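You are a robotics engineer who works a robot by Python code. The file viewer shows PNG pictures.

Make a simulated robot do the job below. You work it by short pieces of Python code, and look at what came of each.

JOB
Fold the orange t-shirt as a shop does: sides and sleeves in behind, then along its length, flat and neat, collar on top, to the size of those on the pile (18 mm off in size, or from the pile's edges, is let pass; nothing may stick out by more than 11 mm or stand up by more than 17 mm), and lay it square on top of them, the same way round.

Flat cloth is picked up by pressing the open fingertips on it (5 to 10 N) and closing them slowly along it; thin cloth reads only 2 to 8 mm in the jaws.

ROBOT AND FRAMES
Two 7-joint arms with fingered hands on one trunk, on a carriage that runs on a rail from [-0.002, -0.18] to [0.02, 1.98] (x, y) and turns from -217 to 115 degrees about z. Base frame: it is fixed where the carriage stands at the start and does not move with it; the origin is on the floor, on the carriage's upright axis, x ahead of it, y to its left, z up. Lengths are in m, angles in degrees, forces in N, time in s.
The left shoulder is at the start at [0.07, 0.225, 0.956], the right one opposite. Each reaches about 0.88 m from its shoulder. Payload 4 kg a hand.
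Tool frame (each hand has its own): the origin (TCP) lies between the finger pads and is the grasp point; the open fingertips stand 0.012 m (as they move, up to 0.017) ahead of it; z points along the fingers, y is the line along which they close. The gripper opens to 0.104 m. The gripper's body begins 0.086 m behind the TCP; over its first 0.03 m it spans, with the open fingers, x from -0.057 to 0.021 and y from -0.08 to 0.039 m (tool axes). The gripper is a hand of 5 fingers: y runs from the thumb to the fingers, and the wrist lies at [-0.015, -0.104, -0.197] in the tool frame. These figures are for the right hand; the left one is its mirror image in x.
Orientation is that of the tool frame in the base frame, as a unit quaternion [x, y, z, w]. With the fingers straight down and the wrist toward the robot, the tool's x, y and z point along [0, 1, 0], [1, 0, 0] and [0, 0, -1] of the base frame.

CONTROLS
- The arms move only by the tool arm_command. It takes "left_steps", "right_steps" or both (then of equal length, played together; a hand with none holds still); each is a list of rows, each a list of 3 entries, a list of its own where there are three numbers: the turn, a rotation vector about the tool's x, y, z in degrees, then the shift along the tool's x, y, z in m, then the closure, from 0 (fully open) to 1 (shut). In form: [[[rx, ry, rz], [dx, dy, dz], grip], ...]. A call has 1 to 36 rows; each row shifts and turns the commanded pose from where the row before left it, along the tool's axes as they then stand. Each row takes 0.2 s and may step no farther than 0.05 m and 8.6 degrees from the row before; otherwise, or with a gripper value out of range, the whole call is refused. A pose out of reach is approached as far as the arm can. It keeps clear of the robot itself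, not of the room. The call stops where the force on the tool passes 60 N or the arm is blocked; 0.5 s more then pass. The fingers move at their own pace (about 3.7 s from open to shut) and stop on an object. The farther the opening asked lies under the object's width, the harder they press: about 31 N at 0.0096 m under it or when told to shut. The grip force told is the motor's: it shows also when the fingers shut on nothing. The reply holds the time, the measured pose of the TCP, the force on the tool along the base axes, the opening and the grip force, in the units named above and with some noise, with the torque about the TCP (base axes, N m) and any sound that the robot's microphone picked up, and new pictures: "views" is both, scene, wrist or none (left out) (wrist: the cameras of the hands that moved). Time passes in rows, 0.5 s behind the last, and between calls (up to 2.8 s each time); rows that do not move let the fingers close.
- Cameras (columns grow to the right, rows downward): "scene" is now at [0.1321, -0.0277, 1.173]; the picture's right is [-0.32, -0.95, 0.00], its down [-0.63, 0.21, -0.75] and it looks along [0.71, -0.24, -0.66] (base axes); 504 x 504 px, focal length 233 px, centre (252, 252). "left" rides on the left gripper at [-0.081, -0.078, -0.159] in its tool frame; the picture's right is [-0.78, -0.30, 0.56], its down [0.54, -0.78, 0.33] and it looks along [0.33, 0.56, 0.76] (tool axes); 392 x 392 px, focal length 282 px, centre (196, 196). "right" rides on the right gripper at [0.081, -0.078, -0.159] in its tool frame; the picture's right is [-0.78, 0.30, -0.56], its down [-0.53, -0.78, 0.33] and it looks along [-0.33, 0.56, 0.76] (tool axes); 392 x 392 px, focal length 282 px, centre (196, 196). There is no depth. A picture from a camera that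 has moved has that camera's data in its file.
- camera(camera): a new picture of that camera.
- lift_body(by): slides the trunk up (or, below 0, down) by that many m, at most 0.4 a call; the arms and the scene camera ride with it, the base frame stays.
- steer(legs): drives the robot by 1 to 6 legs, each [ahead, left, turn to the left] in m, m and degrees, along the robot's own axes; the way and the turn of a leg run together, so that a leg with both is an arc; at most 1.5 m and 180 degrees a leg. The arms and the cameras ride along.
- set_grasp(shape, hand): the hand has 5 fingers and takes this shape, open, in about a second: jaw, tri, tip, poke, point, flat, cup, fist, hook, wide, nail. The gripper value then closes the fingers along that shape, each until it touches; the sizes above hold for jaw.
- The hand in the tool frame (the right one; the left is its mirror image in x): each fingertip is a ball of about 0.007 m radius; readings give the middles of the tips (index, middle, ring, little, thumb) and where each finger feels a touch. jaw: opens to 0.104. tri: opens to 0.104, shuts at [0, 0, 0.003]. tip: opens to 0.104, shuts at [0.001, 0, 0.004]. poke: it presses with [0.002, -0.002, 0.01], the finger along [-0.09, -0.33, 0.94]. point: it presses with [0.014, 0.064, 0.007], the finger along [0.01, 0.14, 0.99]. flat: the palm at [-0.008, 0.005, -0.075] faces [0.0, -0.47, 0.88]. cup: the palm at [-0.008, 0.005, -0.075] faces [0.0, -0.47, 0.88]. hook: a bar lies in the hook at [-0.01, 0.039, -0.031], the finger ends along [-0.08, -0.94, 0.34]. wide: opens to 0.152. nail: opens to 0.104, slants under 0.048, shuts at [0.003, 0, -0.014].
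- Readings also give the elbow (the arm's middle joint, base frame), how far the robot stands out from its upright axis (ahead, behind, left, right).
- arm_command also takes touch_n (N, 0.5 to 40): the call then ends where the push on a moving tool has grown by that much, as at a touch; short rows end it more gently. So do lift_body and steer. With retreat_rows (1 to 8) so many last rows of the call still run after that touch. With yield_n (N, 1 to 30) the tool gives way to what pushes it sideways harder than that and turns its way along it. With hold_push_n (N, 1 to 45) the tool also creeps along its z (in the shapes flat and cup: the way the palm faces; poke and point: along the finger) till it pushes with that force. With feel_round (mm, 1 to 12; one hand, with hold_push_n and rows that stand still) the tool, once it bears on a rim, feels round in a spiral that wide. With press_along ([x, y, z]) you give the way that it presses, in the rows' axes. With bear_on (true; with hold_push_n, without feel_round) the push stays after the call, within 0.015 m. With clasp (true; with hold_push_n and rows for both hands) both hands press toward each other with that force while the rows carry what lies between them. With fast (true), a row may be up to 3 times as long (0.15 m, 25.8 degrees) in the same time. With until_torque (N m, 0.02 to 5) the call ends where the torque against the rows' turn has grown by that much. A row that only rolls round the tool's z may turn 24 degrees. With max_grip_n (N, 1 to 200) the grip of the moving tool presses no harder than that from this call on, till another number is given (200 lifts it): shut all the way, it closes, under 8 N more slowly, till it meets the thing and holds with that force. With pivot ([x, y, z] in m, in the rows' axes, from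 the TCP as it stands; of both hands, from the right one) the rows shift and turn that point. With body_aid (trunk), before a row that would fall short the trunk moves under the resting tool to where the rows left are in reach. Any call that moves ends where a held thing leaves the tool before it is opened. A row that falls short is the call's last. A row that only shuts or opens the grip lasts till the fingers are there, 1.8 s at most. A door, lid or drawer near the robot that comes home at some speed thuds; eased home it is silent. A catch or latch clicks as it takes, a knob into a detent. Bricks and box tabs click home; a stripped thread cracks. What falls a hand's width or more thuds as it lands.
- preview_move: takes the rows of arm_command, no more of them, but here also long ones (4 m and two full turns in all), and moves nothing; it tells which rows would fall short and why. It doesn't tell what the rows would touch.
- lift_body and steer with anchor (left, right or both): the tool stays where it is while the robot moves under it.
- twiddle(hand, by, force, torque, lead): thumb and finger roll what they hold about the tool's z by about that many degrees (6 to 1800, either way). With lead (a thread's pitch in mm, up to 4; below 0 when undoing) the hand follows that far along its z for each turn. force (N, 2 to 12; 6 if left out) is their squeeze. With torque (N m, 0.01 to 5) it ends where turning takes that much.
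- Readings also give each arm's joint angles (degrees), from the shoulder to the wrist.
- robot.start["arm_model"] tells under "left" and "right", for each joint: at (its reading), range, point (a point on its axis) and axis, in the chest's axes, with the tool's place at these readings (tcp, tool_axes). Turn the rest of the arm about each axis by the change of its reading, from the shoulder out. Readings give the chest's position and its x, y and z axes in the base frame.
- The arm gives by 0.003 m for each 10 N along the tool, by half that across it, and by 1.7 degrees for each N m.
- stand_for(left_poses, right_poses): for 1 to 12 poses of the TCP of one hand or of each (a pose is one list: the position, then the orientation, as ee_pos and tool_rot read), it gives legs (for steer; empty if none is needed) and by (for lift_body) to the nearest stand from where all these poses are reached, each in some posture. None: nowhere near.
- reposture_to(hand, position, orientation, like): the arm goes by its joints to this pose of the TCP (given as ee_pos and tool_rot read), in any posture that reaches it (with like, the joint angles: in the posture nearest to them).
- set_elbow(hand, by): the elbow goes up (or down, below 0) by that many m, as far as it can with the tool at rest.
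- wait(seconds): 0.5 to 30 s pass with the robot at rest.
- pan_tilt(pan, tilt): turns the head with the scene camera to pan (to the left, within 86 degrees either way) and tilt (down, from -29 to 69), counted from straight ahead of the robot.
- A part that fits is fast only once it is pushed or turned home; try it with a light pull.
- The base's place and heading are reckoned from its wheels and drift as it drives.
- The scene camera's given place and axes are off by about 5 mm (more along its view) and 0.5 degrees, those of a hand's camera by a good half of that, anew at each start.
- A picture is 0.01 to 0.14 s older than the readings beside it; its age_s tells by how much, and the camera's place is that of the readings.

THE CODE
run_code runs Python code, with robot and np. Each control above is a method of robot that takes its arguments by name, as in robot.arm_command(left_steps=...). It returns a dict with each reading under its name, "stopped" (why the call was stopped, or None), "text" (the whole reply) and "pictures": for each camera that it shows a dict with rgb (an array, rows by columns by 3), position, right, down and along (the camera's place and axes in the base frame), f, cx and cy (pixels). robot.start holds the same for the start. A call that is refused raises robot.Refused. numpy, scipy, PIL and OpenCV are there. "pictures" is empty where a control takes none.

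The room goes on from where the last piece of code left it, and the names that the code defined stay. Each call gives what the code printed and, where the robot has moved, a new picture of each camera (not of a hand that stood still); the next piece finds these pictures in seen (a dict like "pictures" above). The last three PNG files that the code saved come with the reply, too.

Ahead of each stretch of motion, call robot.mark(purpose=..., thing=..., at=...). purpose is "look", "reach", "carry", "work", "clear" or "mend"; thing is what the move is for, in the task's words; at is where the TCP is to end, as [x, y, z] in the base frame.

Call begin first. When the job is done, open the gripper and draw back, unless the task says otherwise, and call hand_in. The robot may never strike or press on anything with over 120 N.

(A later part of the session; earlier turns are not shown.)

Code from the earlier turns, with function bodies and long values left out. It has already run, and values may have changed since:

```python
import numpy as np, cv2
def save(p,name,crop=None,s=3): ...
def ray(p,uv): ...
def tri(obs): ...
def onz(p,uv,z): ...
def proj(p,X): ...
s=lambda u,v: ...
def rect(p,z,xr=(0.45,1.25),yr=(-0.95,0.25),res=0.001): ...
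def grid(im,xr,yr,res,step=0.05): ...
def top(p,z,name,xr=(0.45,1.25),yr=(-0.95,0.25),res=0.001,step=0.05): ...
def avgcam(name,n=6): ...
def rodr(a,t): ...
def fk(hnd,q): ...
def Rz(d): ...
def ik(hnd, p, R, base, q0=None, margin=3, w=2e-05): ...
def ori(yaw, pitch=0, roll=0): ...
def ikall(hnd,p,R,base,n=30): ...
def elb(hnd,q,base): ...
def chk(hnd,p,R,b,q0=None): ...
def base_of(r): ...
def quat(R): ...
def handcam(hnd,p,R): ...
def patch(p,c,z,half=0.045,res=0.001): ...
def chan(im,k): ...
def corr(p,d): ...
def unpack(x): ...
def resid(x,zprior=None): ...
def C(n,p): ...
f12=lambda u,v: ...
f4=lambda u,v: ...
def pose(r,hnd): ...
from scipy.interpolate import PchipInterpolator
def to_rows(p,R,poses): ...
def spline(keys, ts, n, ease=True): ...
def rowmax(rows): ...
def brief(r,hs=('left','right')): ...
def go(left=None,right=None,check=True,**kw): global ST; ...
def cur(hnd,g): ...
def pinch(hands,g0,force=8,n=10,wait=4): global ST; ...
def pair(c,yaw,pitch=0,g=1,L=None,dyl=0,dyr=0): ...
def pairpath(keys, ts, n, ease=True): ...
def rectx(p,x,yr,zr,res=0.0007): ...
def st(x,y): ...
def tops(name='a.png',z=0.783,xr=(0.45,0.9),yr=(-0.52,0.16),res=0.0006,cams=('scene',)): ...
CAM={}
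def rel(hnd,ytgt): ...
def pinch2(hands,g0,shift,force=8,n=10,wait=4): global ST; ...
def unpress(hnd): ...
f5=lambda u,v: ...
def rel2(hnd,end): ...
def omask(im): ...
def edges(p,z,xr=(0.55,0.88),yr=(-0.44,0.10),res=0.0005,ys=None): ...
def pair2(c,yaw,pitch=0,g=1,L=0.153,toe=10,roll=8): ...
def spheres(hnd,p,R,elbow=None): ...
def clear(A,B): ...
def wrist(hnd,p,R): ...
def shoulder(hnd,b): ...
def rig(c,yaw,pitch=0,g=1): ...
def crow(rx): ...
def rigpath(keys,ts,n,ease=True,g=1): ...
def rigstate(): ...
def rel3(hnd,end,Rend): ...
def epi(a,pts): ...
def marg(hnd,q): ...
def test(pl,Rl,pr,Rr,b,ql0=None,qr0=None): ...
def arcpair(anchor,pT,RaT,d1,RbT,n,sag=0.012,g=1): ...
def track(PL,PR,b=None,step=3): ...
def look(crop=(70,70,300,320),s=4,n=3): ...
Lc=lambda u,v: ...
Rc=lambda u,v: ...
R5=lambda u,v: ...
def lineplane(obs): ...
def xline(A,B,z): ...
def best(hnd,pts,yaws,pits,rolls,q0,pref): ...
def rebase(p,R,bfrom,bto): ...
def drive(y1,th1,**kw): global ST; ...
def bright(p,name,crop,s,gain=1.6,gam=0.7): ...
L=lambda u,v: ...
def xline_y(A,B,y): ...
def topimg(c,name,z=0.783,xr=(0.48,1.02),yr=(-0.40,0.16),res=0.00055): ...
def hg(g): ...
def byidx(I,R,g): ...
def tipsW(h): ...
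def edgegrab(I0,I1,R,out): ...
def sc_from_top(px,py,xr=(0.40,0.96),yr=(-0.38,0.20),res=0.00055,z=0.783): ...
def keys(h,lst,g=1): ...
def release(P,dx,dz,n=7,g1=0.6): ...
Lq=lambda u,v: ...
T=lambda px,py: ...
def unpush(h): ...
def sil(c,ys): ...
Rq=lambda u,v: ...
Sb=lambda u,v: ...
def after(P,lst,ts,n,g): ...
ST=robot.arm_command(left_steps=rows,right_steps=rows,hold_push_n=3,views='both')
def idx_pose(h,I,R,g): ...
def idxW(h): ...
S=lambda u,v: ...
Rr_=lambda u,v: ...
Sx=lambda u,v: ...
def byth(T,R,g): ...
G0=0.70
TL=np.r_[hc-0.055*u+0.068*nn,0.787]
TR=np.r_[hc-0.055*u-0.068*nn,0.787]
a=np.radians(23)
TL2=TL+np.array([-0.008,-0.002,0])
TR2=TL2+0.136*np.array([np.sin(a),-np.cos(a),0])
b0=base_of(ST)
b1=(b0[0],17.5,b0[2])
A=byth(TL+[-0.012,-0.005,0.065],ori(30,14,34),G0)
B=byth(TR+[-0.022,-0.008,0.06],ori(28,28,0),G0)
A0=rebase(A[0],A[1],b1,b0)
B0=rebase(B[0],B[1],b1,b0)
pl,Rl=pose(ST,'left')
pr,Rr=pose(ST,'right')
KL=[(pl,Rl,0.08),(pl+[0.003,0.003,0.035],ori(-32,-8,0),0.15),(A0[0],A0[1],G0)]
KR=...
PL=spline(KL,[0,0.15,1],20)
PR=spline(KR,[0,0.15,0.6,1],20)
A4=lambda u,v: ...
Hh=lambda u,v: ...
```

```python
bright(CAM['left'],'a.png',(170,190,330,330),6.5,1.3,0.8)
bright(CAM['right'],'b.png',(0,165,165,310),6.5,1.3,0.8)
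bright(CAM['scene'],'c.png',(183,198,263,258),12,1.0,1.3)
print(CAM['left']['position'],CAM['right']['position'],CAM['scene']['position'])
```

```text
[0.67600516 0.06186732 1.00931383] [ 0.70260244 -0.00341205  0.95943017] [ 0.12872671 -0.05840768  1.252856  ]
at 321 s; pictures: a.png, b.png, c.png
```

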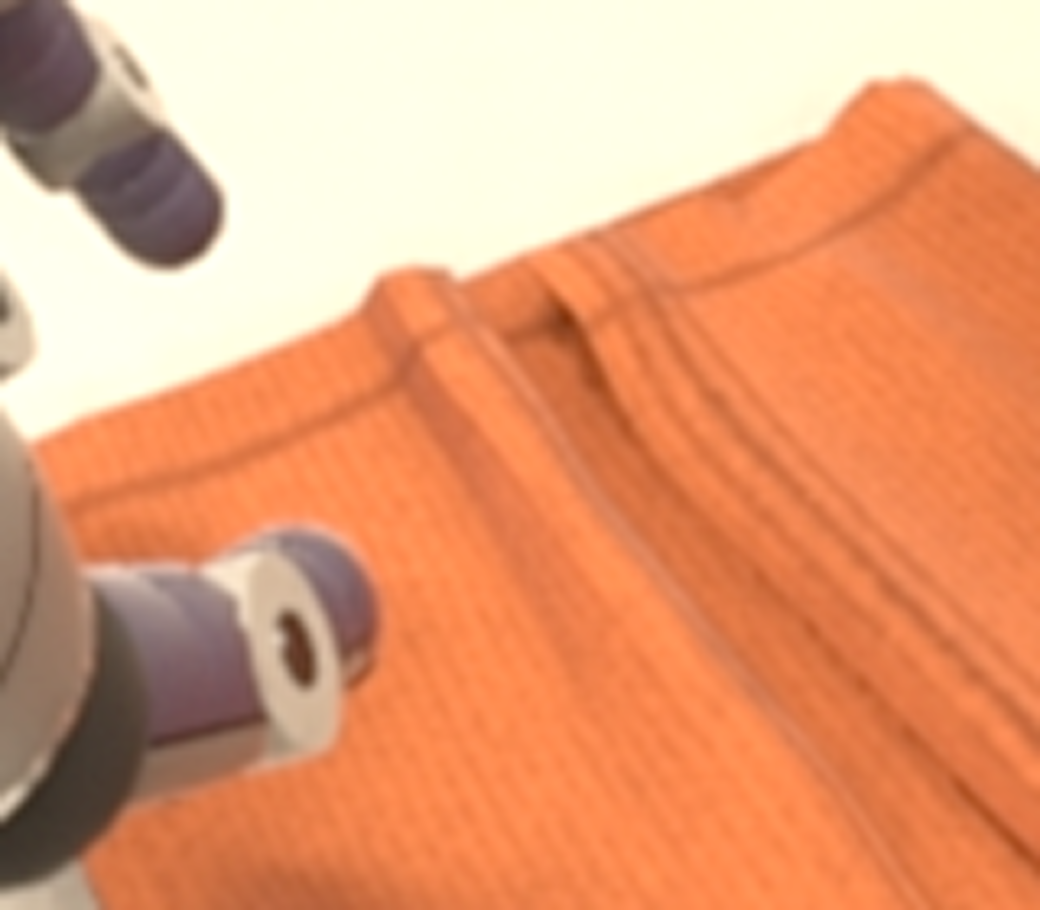

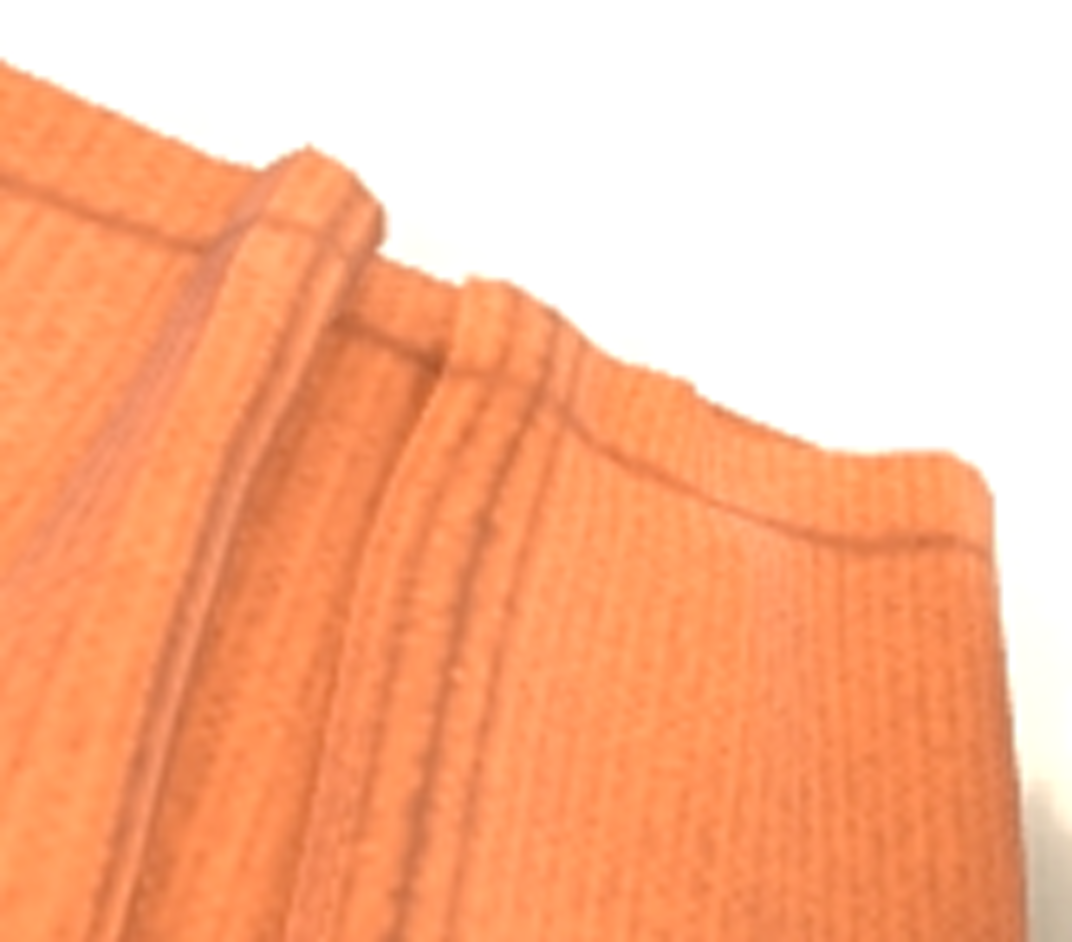

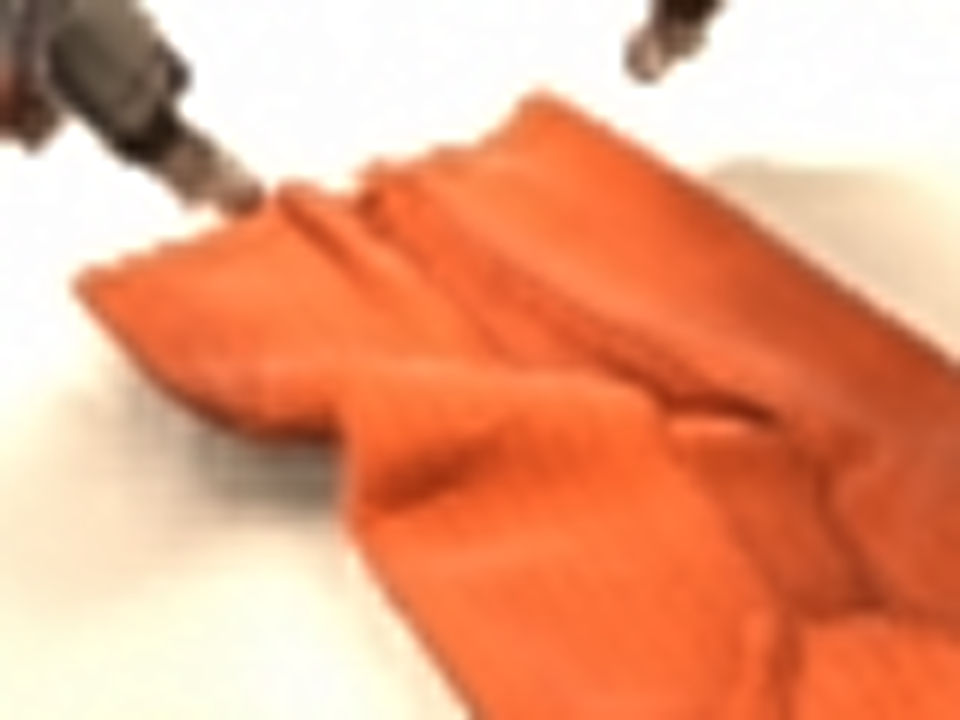

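```python
from scipy.ndimage import map_coordinates
def prof(cam,P):
    uv=np.array([proj(cam,p) for p in P]);im=cam['rgb'].astype(float)
    return np.stack([map_coordinates(im[...,k],[uv[:,1],uv[:,0]],order=1) for k in range(3)],1)
def width_at(cam,c,ang,z=0.787,half=0.13):
    n=np.array([-np.sin(np.radians(ang)),np.cos(np.radians(ang)),0]);t=np.arange(-half,half,0.0005)
    v=prof(cam,np.r_[c,z]+t[:,None]*n);lin=(v/255)**2.2;b=lin[:,2]
    m=(v[:,0]-v[:,2])>70;i=np.where(m)[0];out=[]
    for k,sg in ((i[0],-1),(i[-1],1)):
        o=np.median(v[np.clip(k+sg*np.arange(10,16),0,len(t)-1),2]);inn=np.median(v[k-sg*np.arange(10,16),2]);th=(o+inn)/2
        j=k-sg*10
        while v[j,2]<th and 0<j<len(t)-1: j+=sg
        out.append(t[j])
    return out
CAM['scene']=C('scene',avgcam('scene',8))
for s in np.arange(0.0,0.17,0.02):
    c=np.array([0.575,-0.103])+s*np.array([np.cos(np.radians(24)),np.sin(np.radians(24))])
    r,l=width_at(CAM['scene'],c,24);print(round(s,2),c.round(3),round(r,4),round(l,4),round(l-r,4))
for s in (0.0,0.02,0.04):
    c=np.array([0.855,0.078])-s*np.array([np.cos(np.radians(41)),np.sin(np.radians(41))])
    r,l=width_at(CAM['scene'],c,41);print(round(s,2),c.round(3),round(r,4),round(l,4),round(l-r,4))
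```

```text
0.0 [ 0.575 -0.103] -0.088 0.0905 0.1785
0.02 [ 0.593 -0.095] -0.089 0.089 0.178
0.04 [ 0.612 -0.087] -0.089 0.0895 0.1785
0.06 [ 0.63  -0.079] -0.0885 0.0885 0.177
0.08 [ 0.648 -0.07 ] -0.0875 0.0905 0.178
0.1 [ 0.666 -0.062] -0.0875 0.092 0.1795
0.12 [ 0.685 -0.054] -0.0865 0.093 0.1795
0.14 [ 0.703 -0.046] -0.0875 0.0945 0.182
0.16 [ 0.721 -0.038] -0.086 0.0965 0.1825
0.0 [0.855 0.078] -0.091 0.0845 0.1755
0.02 [0.84  0.065] -0.0915 0.0875 0.179
0.04 [0.825 0.052] -0.092 0.0895 0.1815
at 321 s; pictures: none, as the robot has not moved
```

```python
def byth(T,R,g): return (np.array(T,float)-R@np.array([0,-hg(g)-0.001,0.003]),R,g)
TL=np.array([0.788,0.1026,0.787]);TR=np.array([0.860,-0.0064,0.787])
TL2=np.array([0.772,0.094,0.787]);TR2=np.array([0.821,-0.0275,0.787])
def thpath(K,ts,n,g):
    u_=np.linspace(0,1,n+1)[1:];u_=0.5*u_+0.5*(3*u_**2-2*u_**3)
    Kk=PchipInterpolator(ts,np.array(K,float))(u_)
    return [byth(k[:3],ori(*k[3:]),g) for k in Kk]
tl0=tipsW('left')[1];tr0=tipsW('right')[1];print(tl0,tr0)
PL=thpath([[*tl0,29.6,14,34],[*(TL+[0,0,0.015]),32,15,35],[*TL,32,14,36]],[0,0.65,1],7,G0)+thpath([[*TL,32,14,36],[*(TL*0.3+TL2*0.7),28.5,8,36],[*TL2,27,0,36]],[0,0.6,1],10,G0)
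PR=thpath([[*tr0,27.6,27,0],[*(TR+[0,0,0.015]),30,26,0],[*TR,30,24,0]],[0,0.65,1],7,G0)+thpath([[*TR,30,24,0],[*(TR*0.25+TR2*0.75),27,11,-2],[*TR2,25,0,-3]],[0,0.6,1],10,G0)
print(rowmax(to_rows(*pose(ST,'left'),PL)),rowmax(to_rows(*pose(ST,'right'),PR)));track(PL,PR,step=2)
print(robot.preview_move(left_steps=to_rows(*pose(ST,'left'),PL),right_steps=to_rows(*pose(ST,'right'),PR))['text'])
```

```text
[0.7674 0.0883 0.8515] [ 0.8498 -0.0188  0.8421]
(np.float64(2.2), np.float64(0.0146)) (np.float64(3.1), np.float64(0.0115))
1 [ 80.   4. -81.  48.  38. -38.  85.] 0.0 [ 70.  23. -54.  52.  44. -36.  15.] 0.0 0.023 0.814
3 [ 78.   2. -81.  43.  36. -34.  85.] 0.0 [ 70.  21. -55.  47.  47. -33.  11.] 0.0 0.021 0.794
5 [ 76.   2. -81.  41.  36. -32.  85.] 0.0 [ 70.  19. -55.  44.  49. -33.   9.] 0.0 0.022 0.78
7 [ 76.   2. -81.  41.  38. -31.  84.] 0.0 [ 70.  19. -55.  44.  49. -35.   9.] 0.0 0.022 0.776
9 [ 76.   2. -81.  41.  42. -31.  80.] 0.0 [ 70.  20. -55.  45.  50. -40.  10.] 0.0 0.022 0.777
11 [ 77.   2. -80.  40.  49. -32.  74.] 0.0 [ 72.  20. -56.  44.  52. -46.  10.] 0.0 0.023 0.777
13 [ 77.   1. -78.  37.  57. -34.  66.] 0.0 [ 74.  17. -56.  39.  54. -52.   9.] 0.0 0.024 0.778
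15 [ 77.  -2. -75.  32.  64. -37.  57.] 0.0 [ 77.  14. -55.  31.  56. -56.   5.] 0.0 0.025 0.778
16 [ 78.  -3. -73.  30.  66. -38.  54.] 0.0 [ 79.  12. -55.  26.  57. -57.   3.] 0.0 0.025 0.778
every row is in reach
left fingertips at the last pose, as now bent (base frame): [[0.815, 0.114, 0.787], [0.773, 0.136, 0.822], [0.763, 0.15, 0.819], [0.755, 0.161, 0.818], [0.773, 0.094, 0.787]]
right fingertips at the last pose, as now bent (base frame): [[0.863, -0.008, 0.786], [0.844, -0.03, 0.836], [0.848, -0.046, 0.844], [0.852, -0.057, 0.849], [0.821, -0.028, 0.787]]
at 321 s; pictures: scene
```

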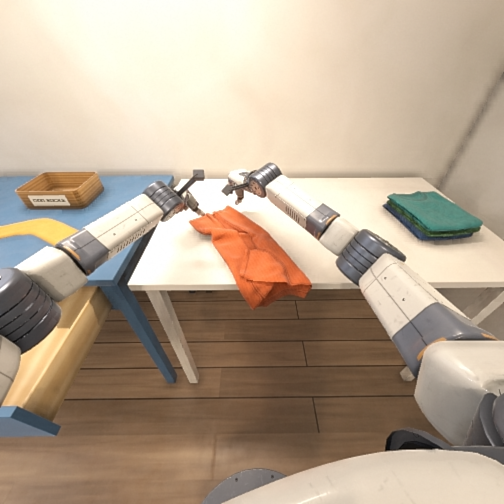

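```python
robot.mark(purpose='reach',thing='hem of the orange t-shirt',at=[0.842,-0.018,0.79])
go(PL,PR);brief(ST);print(tipsW('left'),tipsW('right'))
look(crop=(150,130,400,350),s=4,n=3)
```

```text
t 324.8 stopped: None base [-0.0015, -0.0736, 17.6] 1.0291
left [0.792  0.1067 0.7928] yaw 27.0 z [ 0.271 -0.522 -0.809] F [0.5, 0.2, 4.6] T [0.01, -0.06, 0.08] w 0.0231 gf 0.7 q [79.5, -2.7, -80.3, 28.8, 72.6, -35.8, 54.7]
    tips [[-0.0015, 0.0156, 0.0031], [0.008, -0.0036, -0.0512], [0.0251, -0.0057, -0.0597], [0.0368, -0.0072, -0.0646], [-0.0009, -0.017, 0.0015]]
right [ 0.8425 -0.016   0.7956] yaw 25.2 z [-0.016  0.05  -0.999] F [1.0, 0.4, 5.2] T [0.01, 0.1, 0.03] w 0.0321 gf 6.1 q [79.3, 11.3, -54.1, 25.6, 56.5, -56.7, 2.7]
    tips [[0.0001, 0.021, 0.0036], [-0.0088, -0.0032, -0.0475], [-0.0247, -0.0063, -0.0549], [-0.0373, -0.0085, -0.0619], [0.0003, -0.0267, 0.0032]]
(array([0.8073, 0.1111, 0.7913]), array([0.7776, 0.0976, 0.792 ])) (array([ 0.8614, -0.0068,  0.7922]), array([ 0.8182, -0.0269,  0.7922]))
at 325 s; pictures: scene, right, left, a.png, b.png, c.png
```

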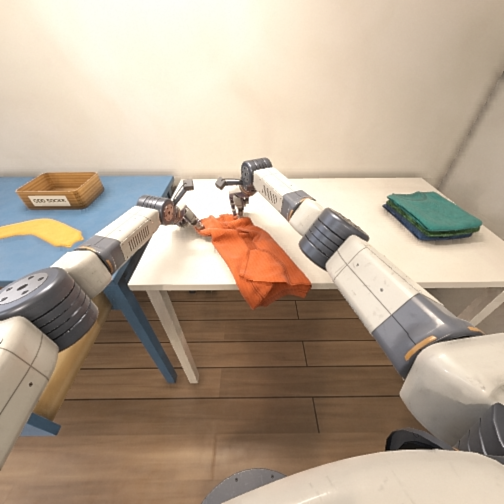

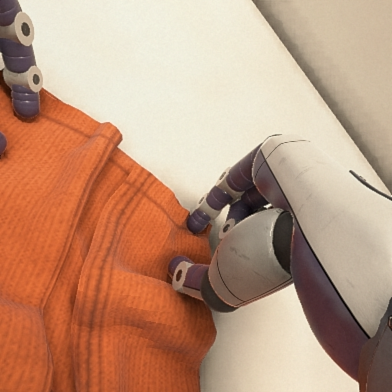

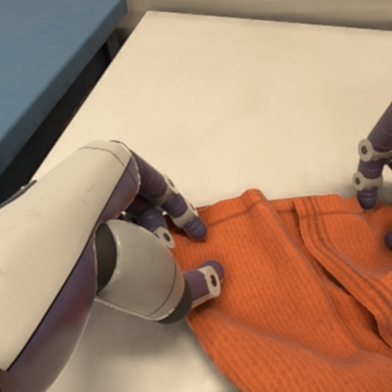

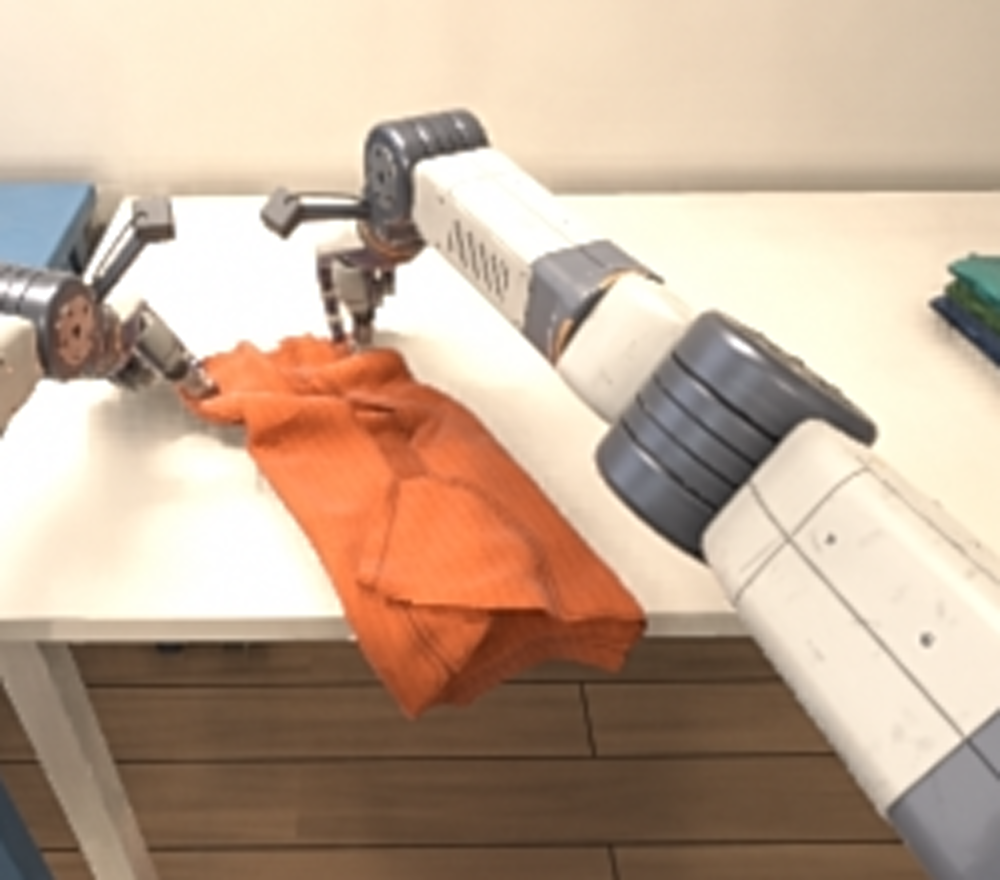

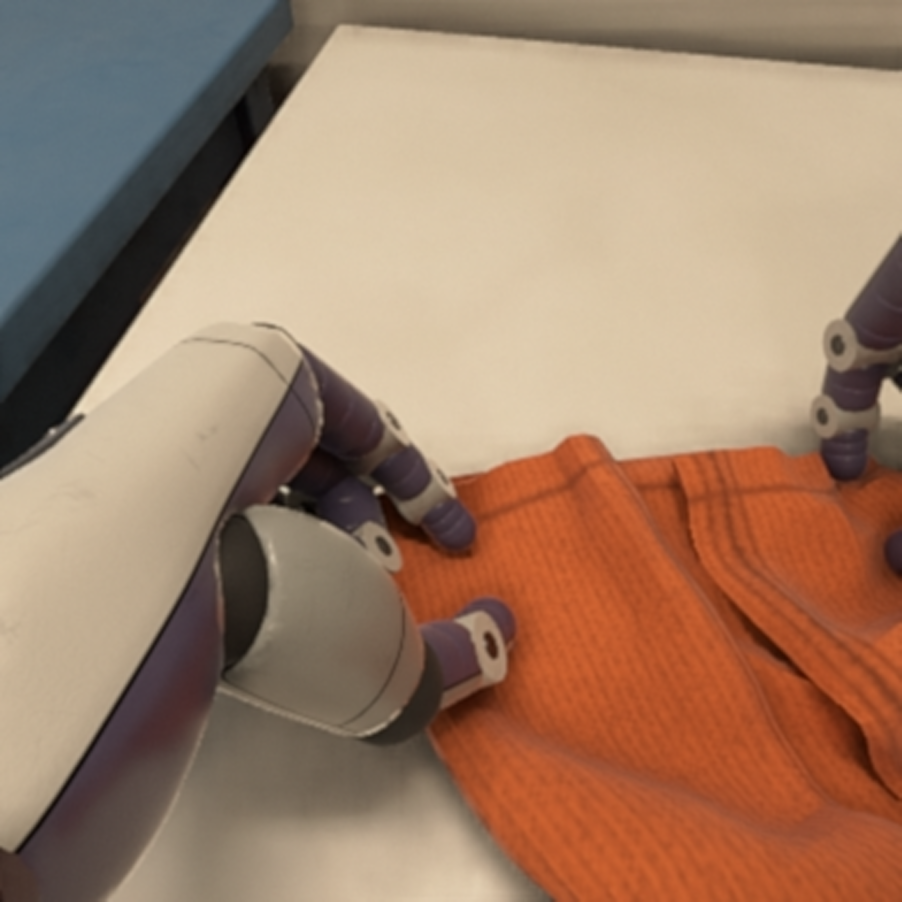

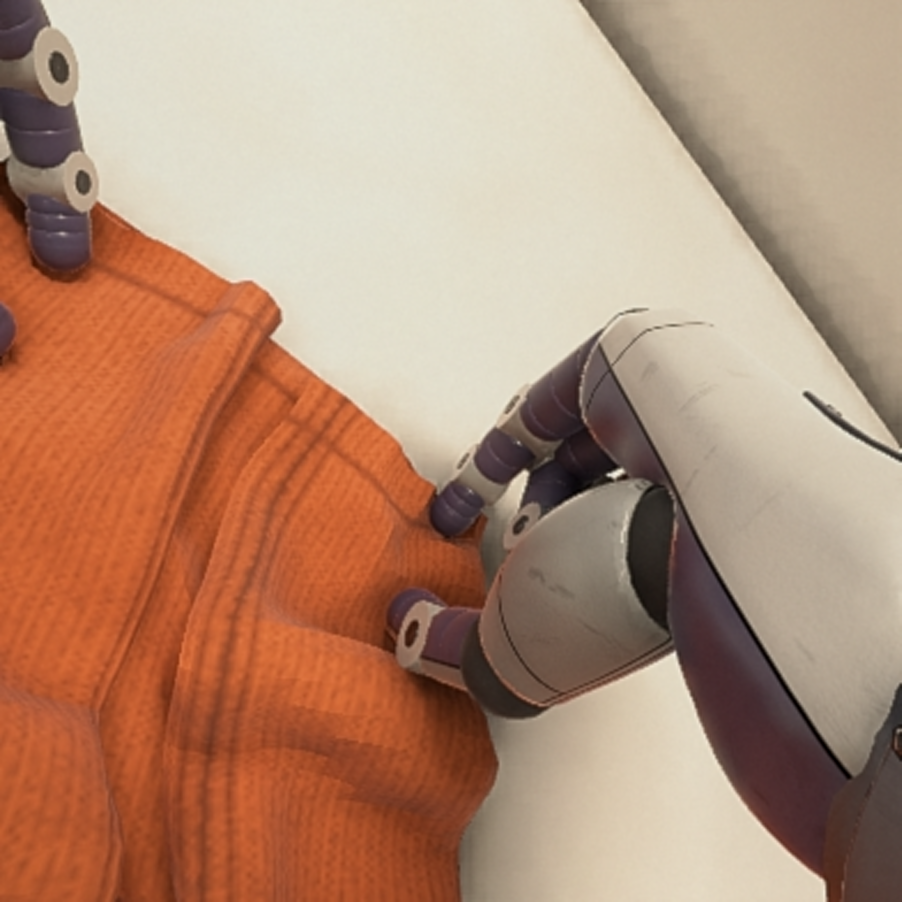

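```python
robot.mark(purpose='reach',thing='left hem corner of the orange t-shirt',at=[0.793,0.107,0.79])
unpush('left');p,R=pose(ST,'left');print(p)
q=np.array([0.7925,0.1065,0.7898])
P=[(q+[0,0,0.008],R,0.7),(q+[0,0,0.013],R,0.68),(q+[0,0,0.013],R,0.68),(q+[0,0,0.010],R,0.68),(q+[0,0,0.004],R,0.68),(q,R,0.68)]
go(left=P);brief(ST);print(tipsW('left'),tipsW('right'))
CAM['left']=C('left',avgcam('left',2));save(CAM['left'],'b.png',s=2.3)
```

```text
[0.792   0.1067  0.78958]
t 326.9 stopped: None base [-0.0015, -0.0736, 17.6] 1.0292
left [0.7928 0.1065 0.7934] yaw 27.0 z [ 0.273 -0.522 -0.808] F [-0.7, 0.0, 4.3] T [0.0, -0.02, 0.06] w 0.0351 gf 0.0 q [79.4, -3.1, -79.5, 28.0, 72.4, -35.9, 53.9]
    tips [[-0.0009, 0.0231, 0.004], [0.0097, -0.0048, -0.0469], [0.0245, -0.0067, -0.0546], [0.0363, -0.0078, -0.0615], [-0.0004, -0.0243, 0.003]]
right [ 0.8424 -0.0162  0.7956] yaw 25.2 z [-0.016  0.05  -0.999] F [-0.1, 0.0, 5.7] T [0.02, 0.05, 0.03] w 0.0171 gf 0.8 q [79.3, 11.3, -54.1, 25.5, 56.5, -56.7, 2.6]
    tips [[0.0003, 0.0139, 0.0042], [-0.0079, -0.0042, -0.0496], [-0.0254, -0.007, -0.0564], [-0.0359, -0.008, -0.0634], [0.001, -0.02, 0.0035]]
(array([0.8148, 0.1142, 0.7909]), array([0.7721, 0.0936, 0.791 ])) (array([ 0.8548, -0.0098,  0.7915]), array([ 0.8238, -0.0236,  0.792 ]))
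at 327 s; pictures: scene, right, left, b.png
```

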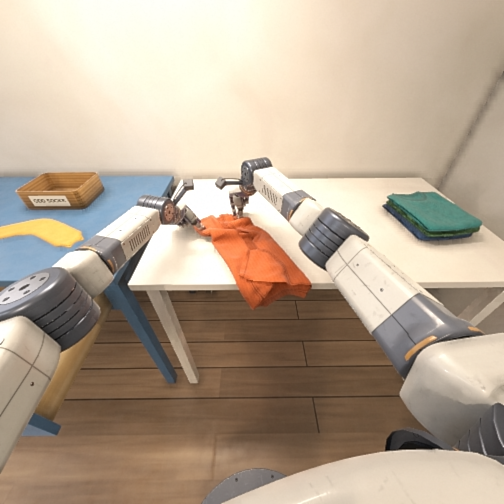

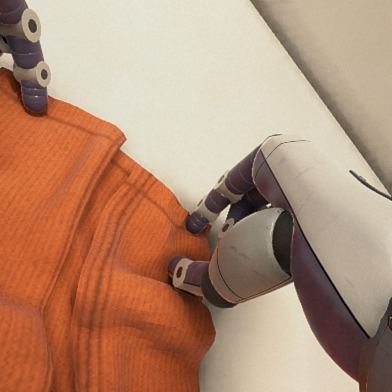

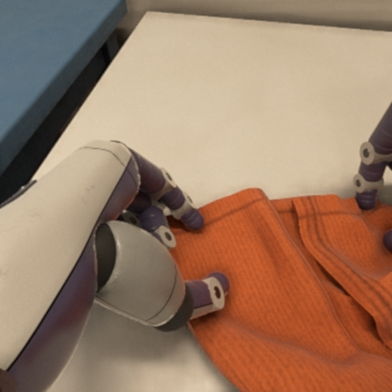

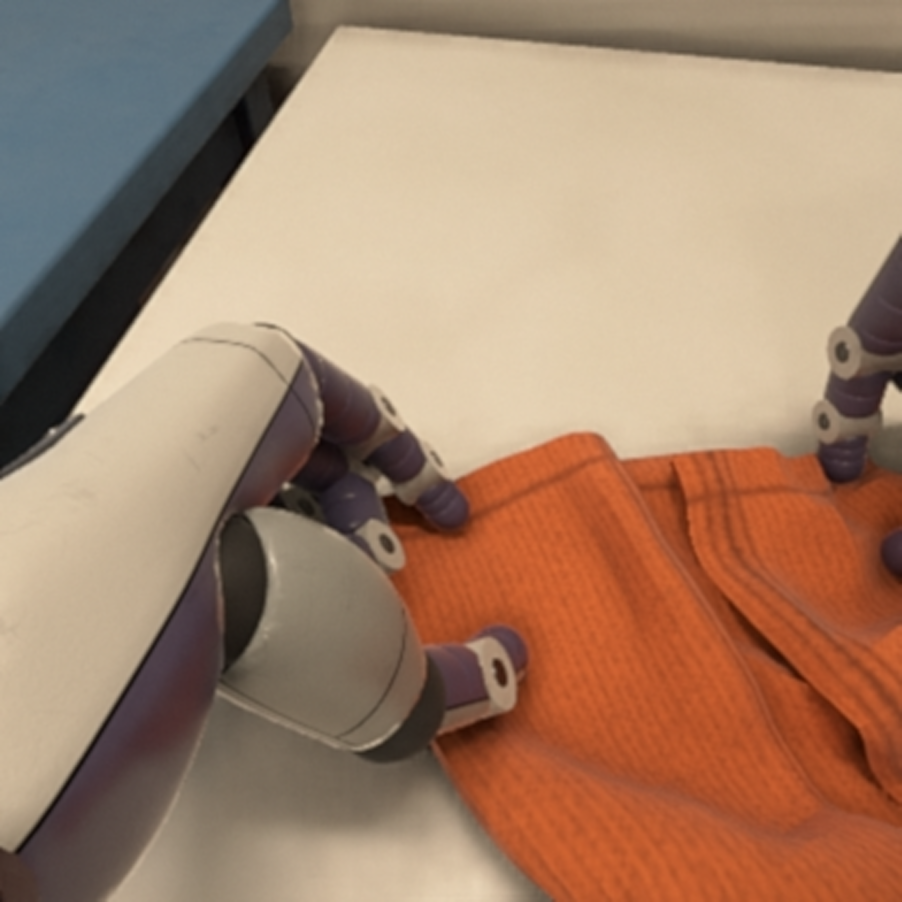

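```python
robot.mark(purpose='reach',thing='hem of the orange t-shirt',at=[0.833,-0.021,0.795])
pinch2(['left','right'],0.69,-0.010,force=7,n=9,wait=2);brief(ST);print(tipsW('left'),tipsW('right'))
look(crop=(150,130,400,350),s=4,n=3)
```

```text
t 331.2 stopped: None base [-0.0015, -0.0736, 17.6] 1.0291
left [0.7851 0.0997 0.7915] yaw 27.1 z [ 0.274 -0.525 -0.806] F [0.3, 1.4, 8.7] T [0.0, -0.09, 0.11] w 0.0129 gf 11.2 q [78.9, -0.7, -81.0, 34.0, 68.7, -36.2, 60.2]
    tips [[-0.0016, 0.0103, 0.0033], [0.0094, -0.0031, -0.0586], [0.0253, -0.005, -0.0641], [0.0368, -0.0043, -0.0702], [-0.0021, -0.0082, 0.0012]]
right [ 0.8329 -0.0199  0.7936] yaw 25.1 z [-0.013  0.051 -0.999] F [1.5, 0.7, 6.2] T [0.02, -0.04, 0.01] w 0.0144 gf 10.5 q [76.7, 15.1, -54.6, 34.4, 55.0, -58.6, 7.2]
    tips [[0.0005, 0.0105, 0.0022], [-0.0082, -0.0032, -0.0588], [-0.0257, -0.005, -0.0657], [-0.0365, -0.0059, -0.0707], [0.0004, -0.0061, 0.0009]]
    left_mean force [0.52, 1.28, 8.13]
    right_mean force [1.87, 0.88, 7.16]
(array([0.7958, 0.1015, 0.7898]), array([0.7789, 0.0938, 0.7917])) (array([ 0.8422, -0.0149,  0.7915]), array([ 0.8272, -0.0221,  0.7927]))
at 332 s; pictures: scene, right, left, a.png, b.png, c.png
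```

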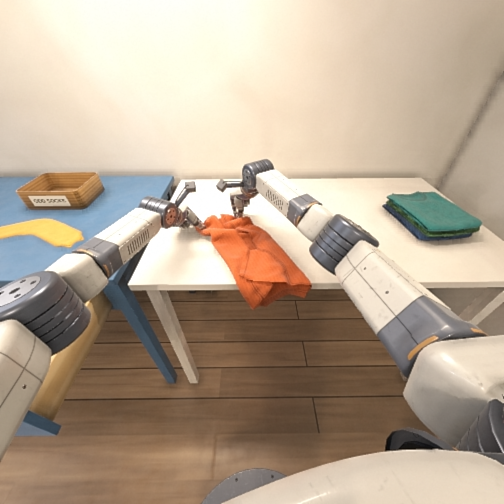

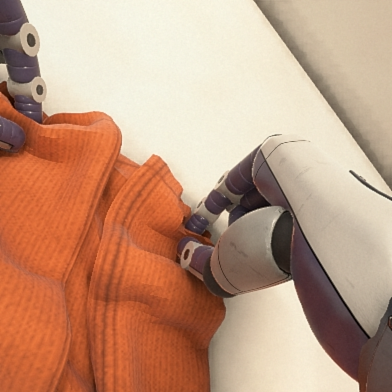

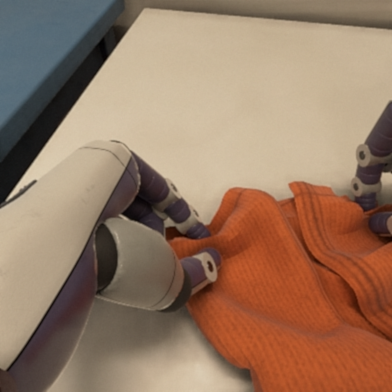

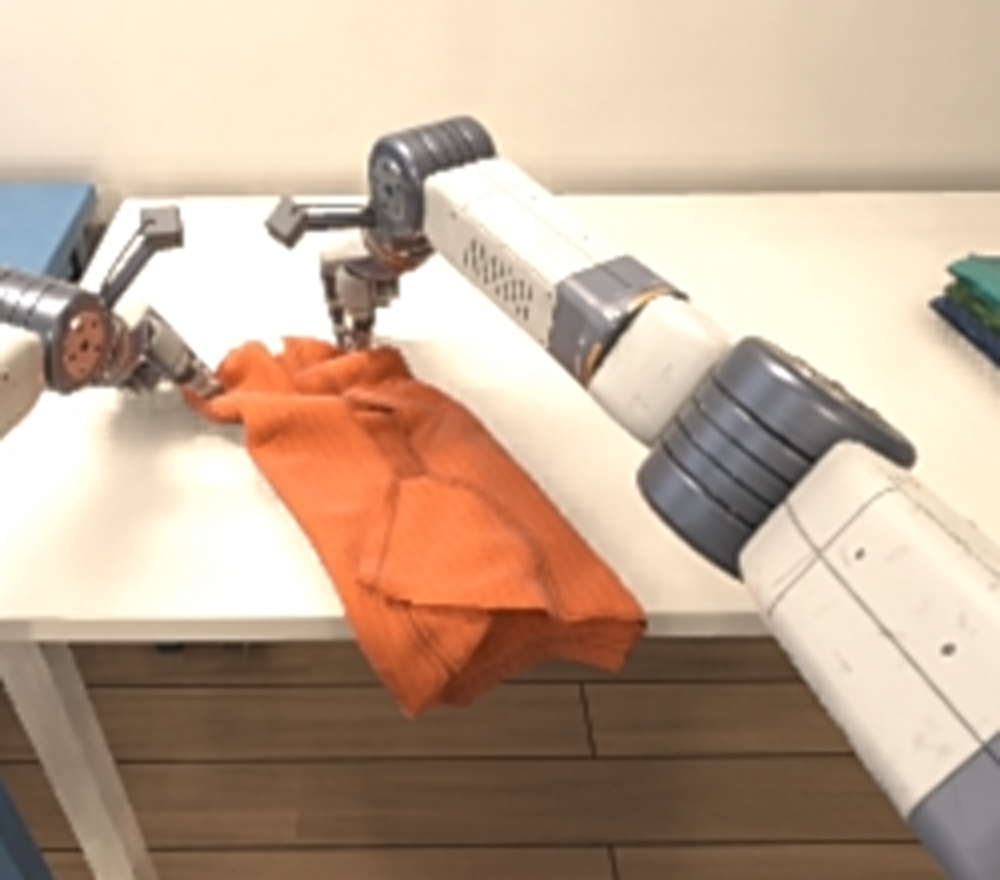

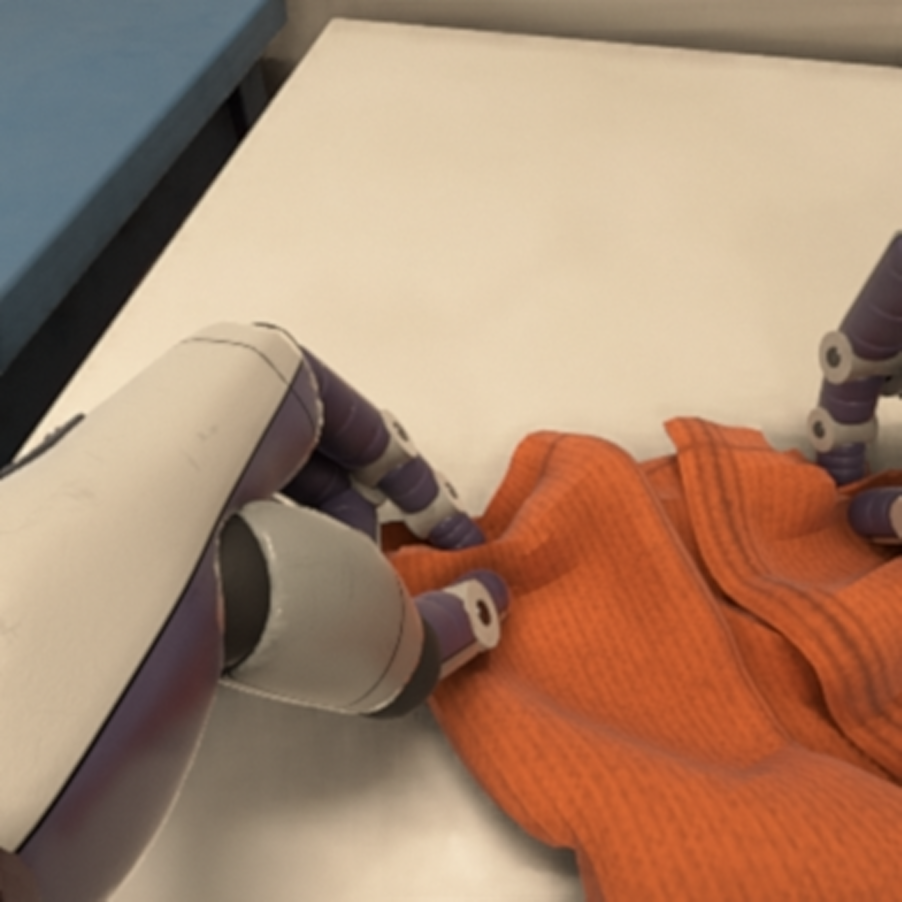

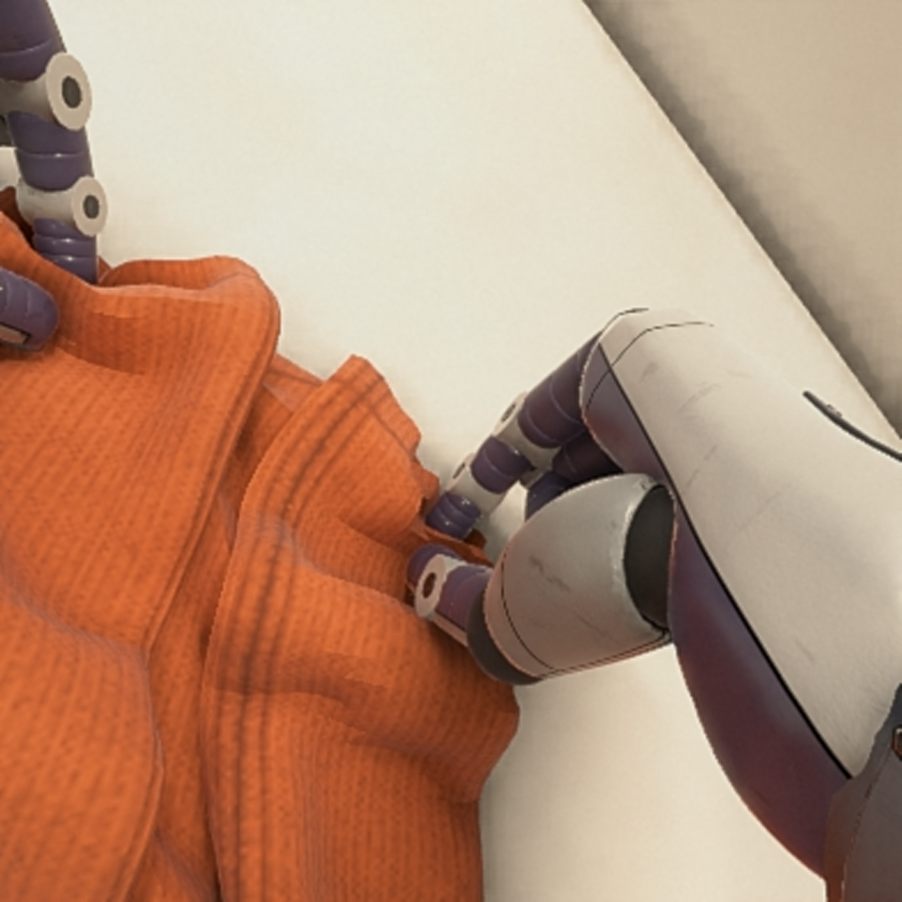

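```python
bright(CAM['right'],'a.png',(140,160,250,300),8,1.4,0.75)
bright(CAM['left'],'b.png',(282,160,392,280),8,1.4,0.75)
bright(CAM['left'],'c.png',(140,170,260,290),8,1.4,0.75)
print(ST['text'][:1500])
```

```text
clock: 331.2
left_ee_pos: [0.7851, 0.0997, 0.7915]
left_tool_rot: [0.497, 0.81, -0.16, 0.267]
left_wrist_force: [0.3, 1.4, 8.7]
left_mean force: [0.52, 1.28, 8.13]
left_wrist_torque: [0.0, -0.09, 0.11]
left_width: 0.0129
left_grasp_force: 11.2
left_shape: tip
left_fingertips: [[-0.0016, 0.0103, 0.0033], [0.0094, -0.0031, -0.0586], [0.0253, -0.005, -0.0641], [0.0368, -0.0043, -0.0702], [-0.0021, -0.0082, 0.0012]]
left_joint angles: [78.9, -0.7, -81.0, 34.0, 68.7, -36.2, 60.2]
left_elbow: [0.324, 0.24, 0.967]
right_ee_pos: [0.8329, -0.0199, 0.7936]
right_tool_rot: [0.536, 0.844, 0.018, -0.019]
right_wrist_force: [1.5, 0.7, 6.2]
right_mean force: [1.87, 0.88, 7.16]
right_wrist_torque: [0.02, -0.04, 0.01]
right_width: 0.0144
right_grasp_force: 10.5
right_shape: tip
right_fingertips: [[0.0005, 0.0105, 0.0022], [-0.0082, -0.0032, -0.0588], [-0.0257, -0.005, -0.0657], [-0.0365, -0.0059, -0.0707], [0.0004, -0.0061, 0.0009]]
right_joint angles: [76.7, 15.1, -54.6, 34.4, 55.0, -58.6, 7.2]
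right_elbow: [0.467, -0.238, 0.964]
left joints allow a turn about the tool's z of: [20.0, -20.0]
right joints allow a turn about the tool's z of: [50.0, -20.0]
trunk travel left (down, up): [-0.524, 0.416]
robot x, y, heading: [-0.0015, -0.0736, 17.6]
stands out: [0.86, 0.23, 2.2, 0.37]
chest position: [-0.003, -0.0737, 1.0291]
chest axes: [[0.9534, 0.3017, 0.0022], [-0.3017, 0.9534, -0.0006], [-0.0023, -0.0001, 1.0]]
head pan, tilt: [-18.7, 41.5]
at 332 s; pictures: a.png, b.png, c.png
```

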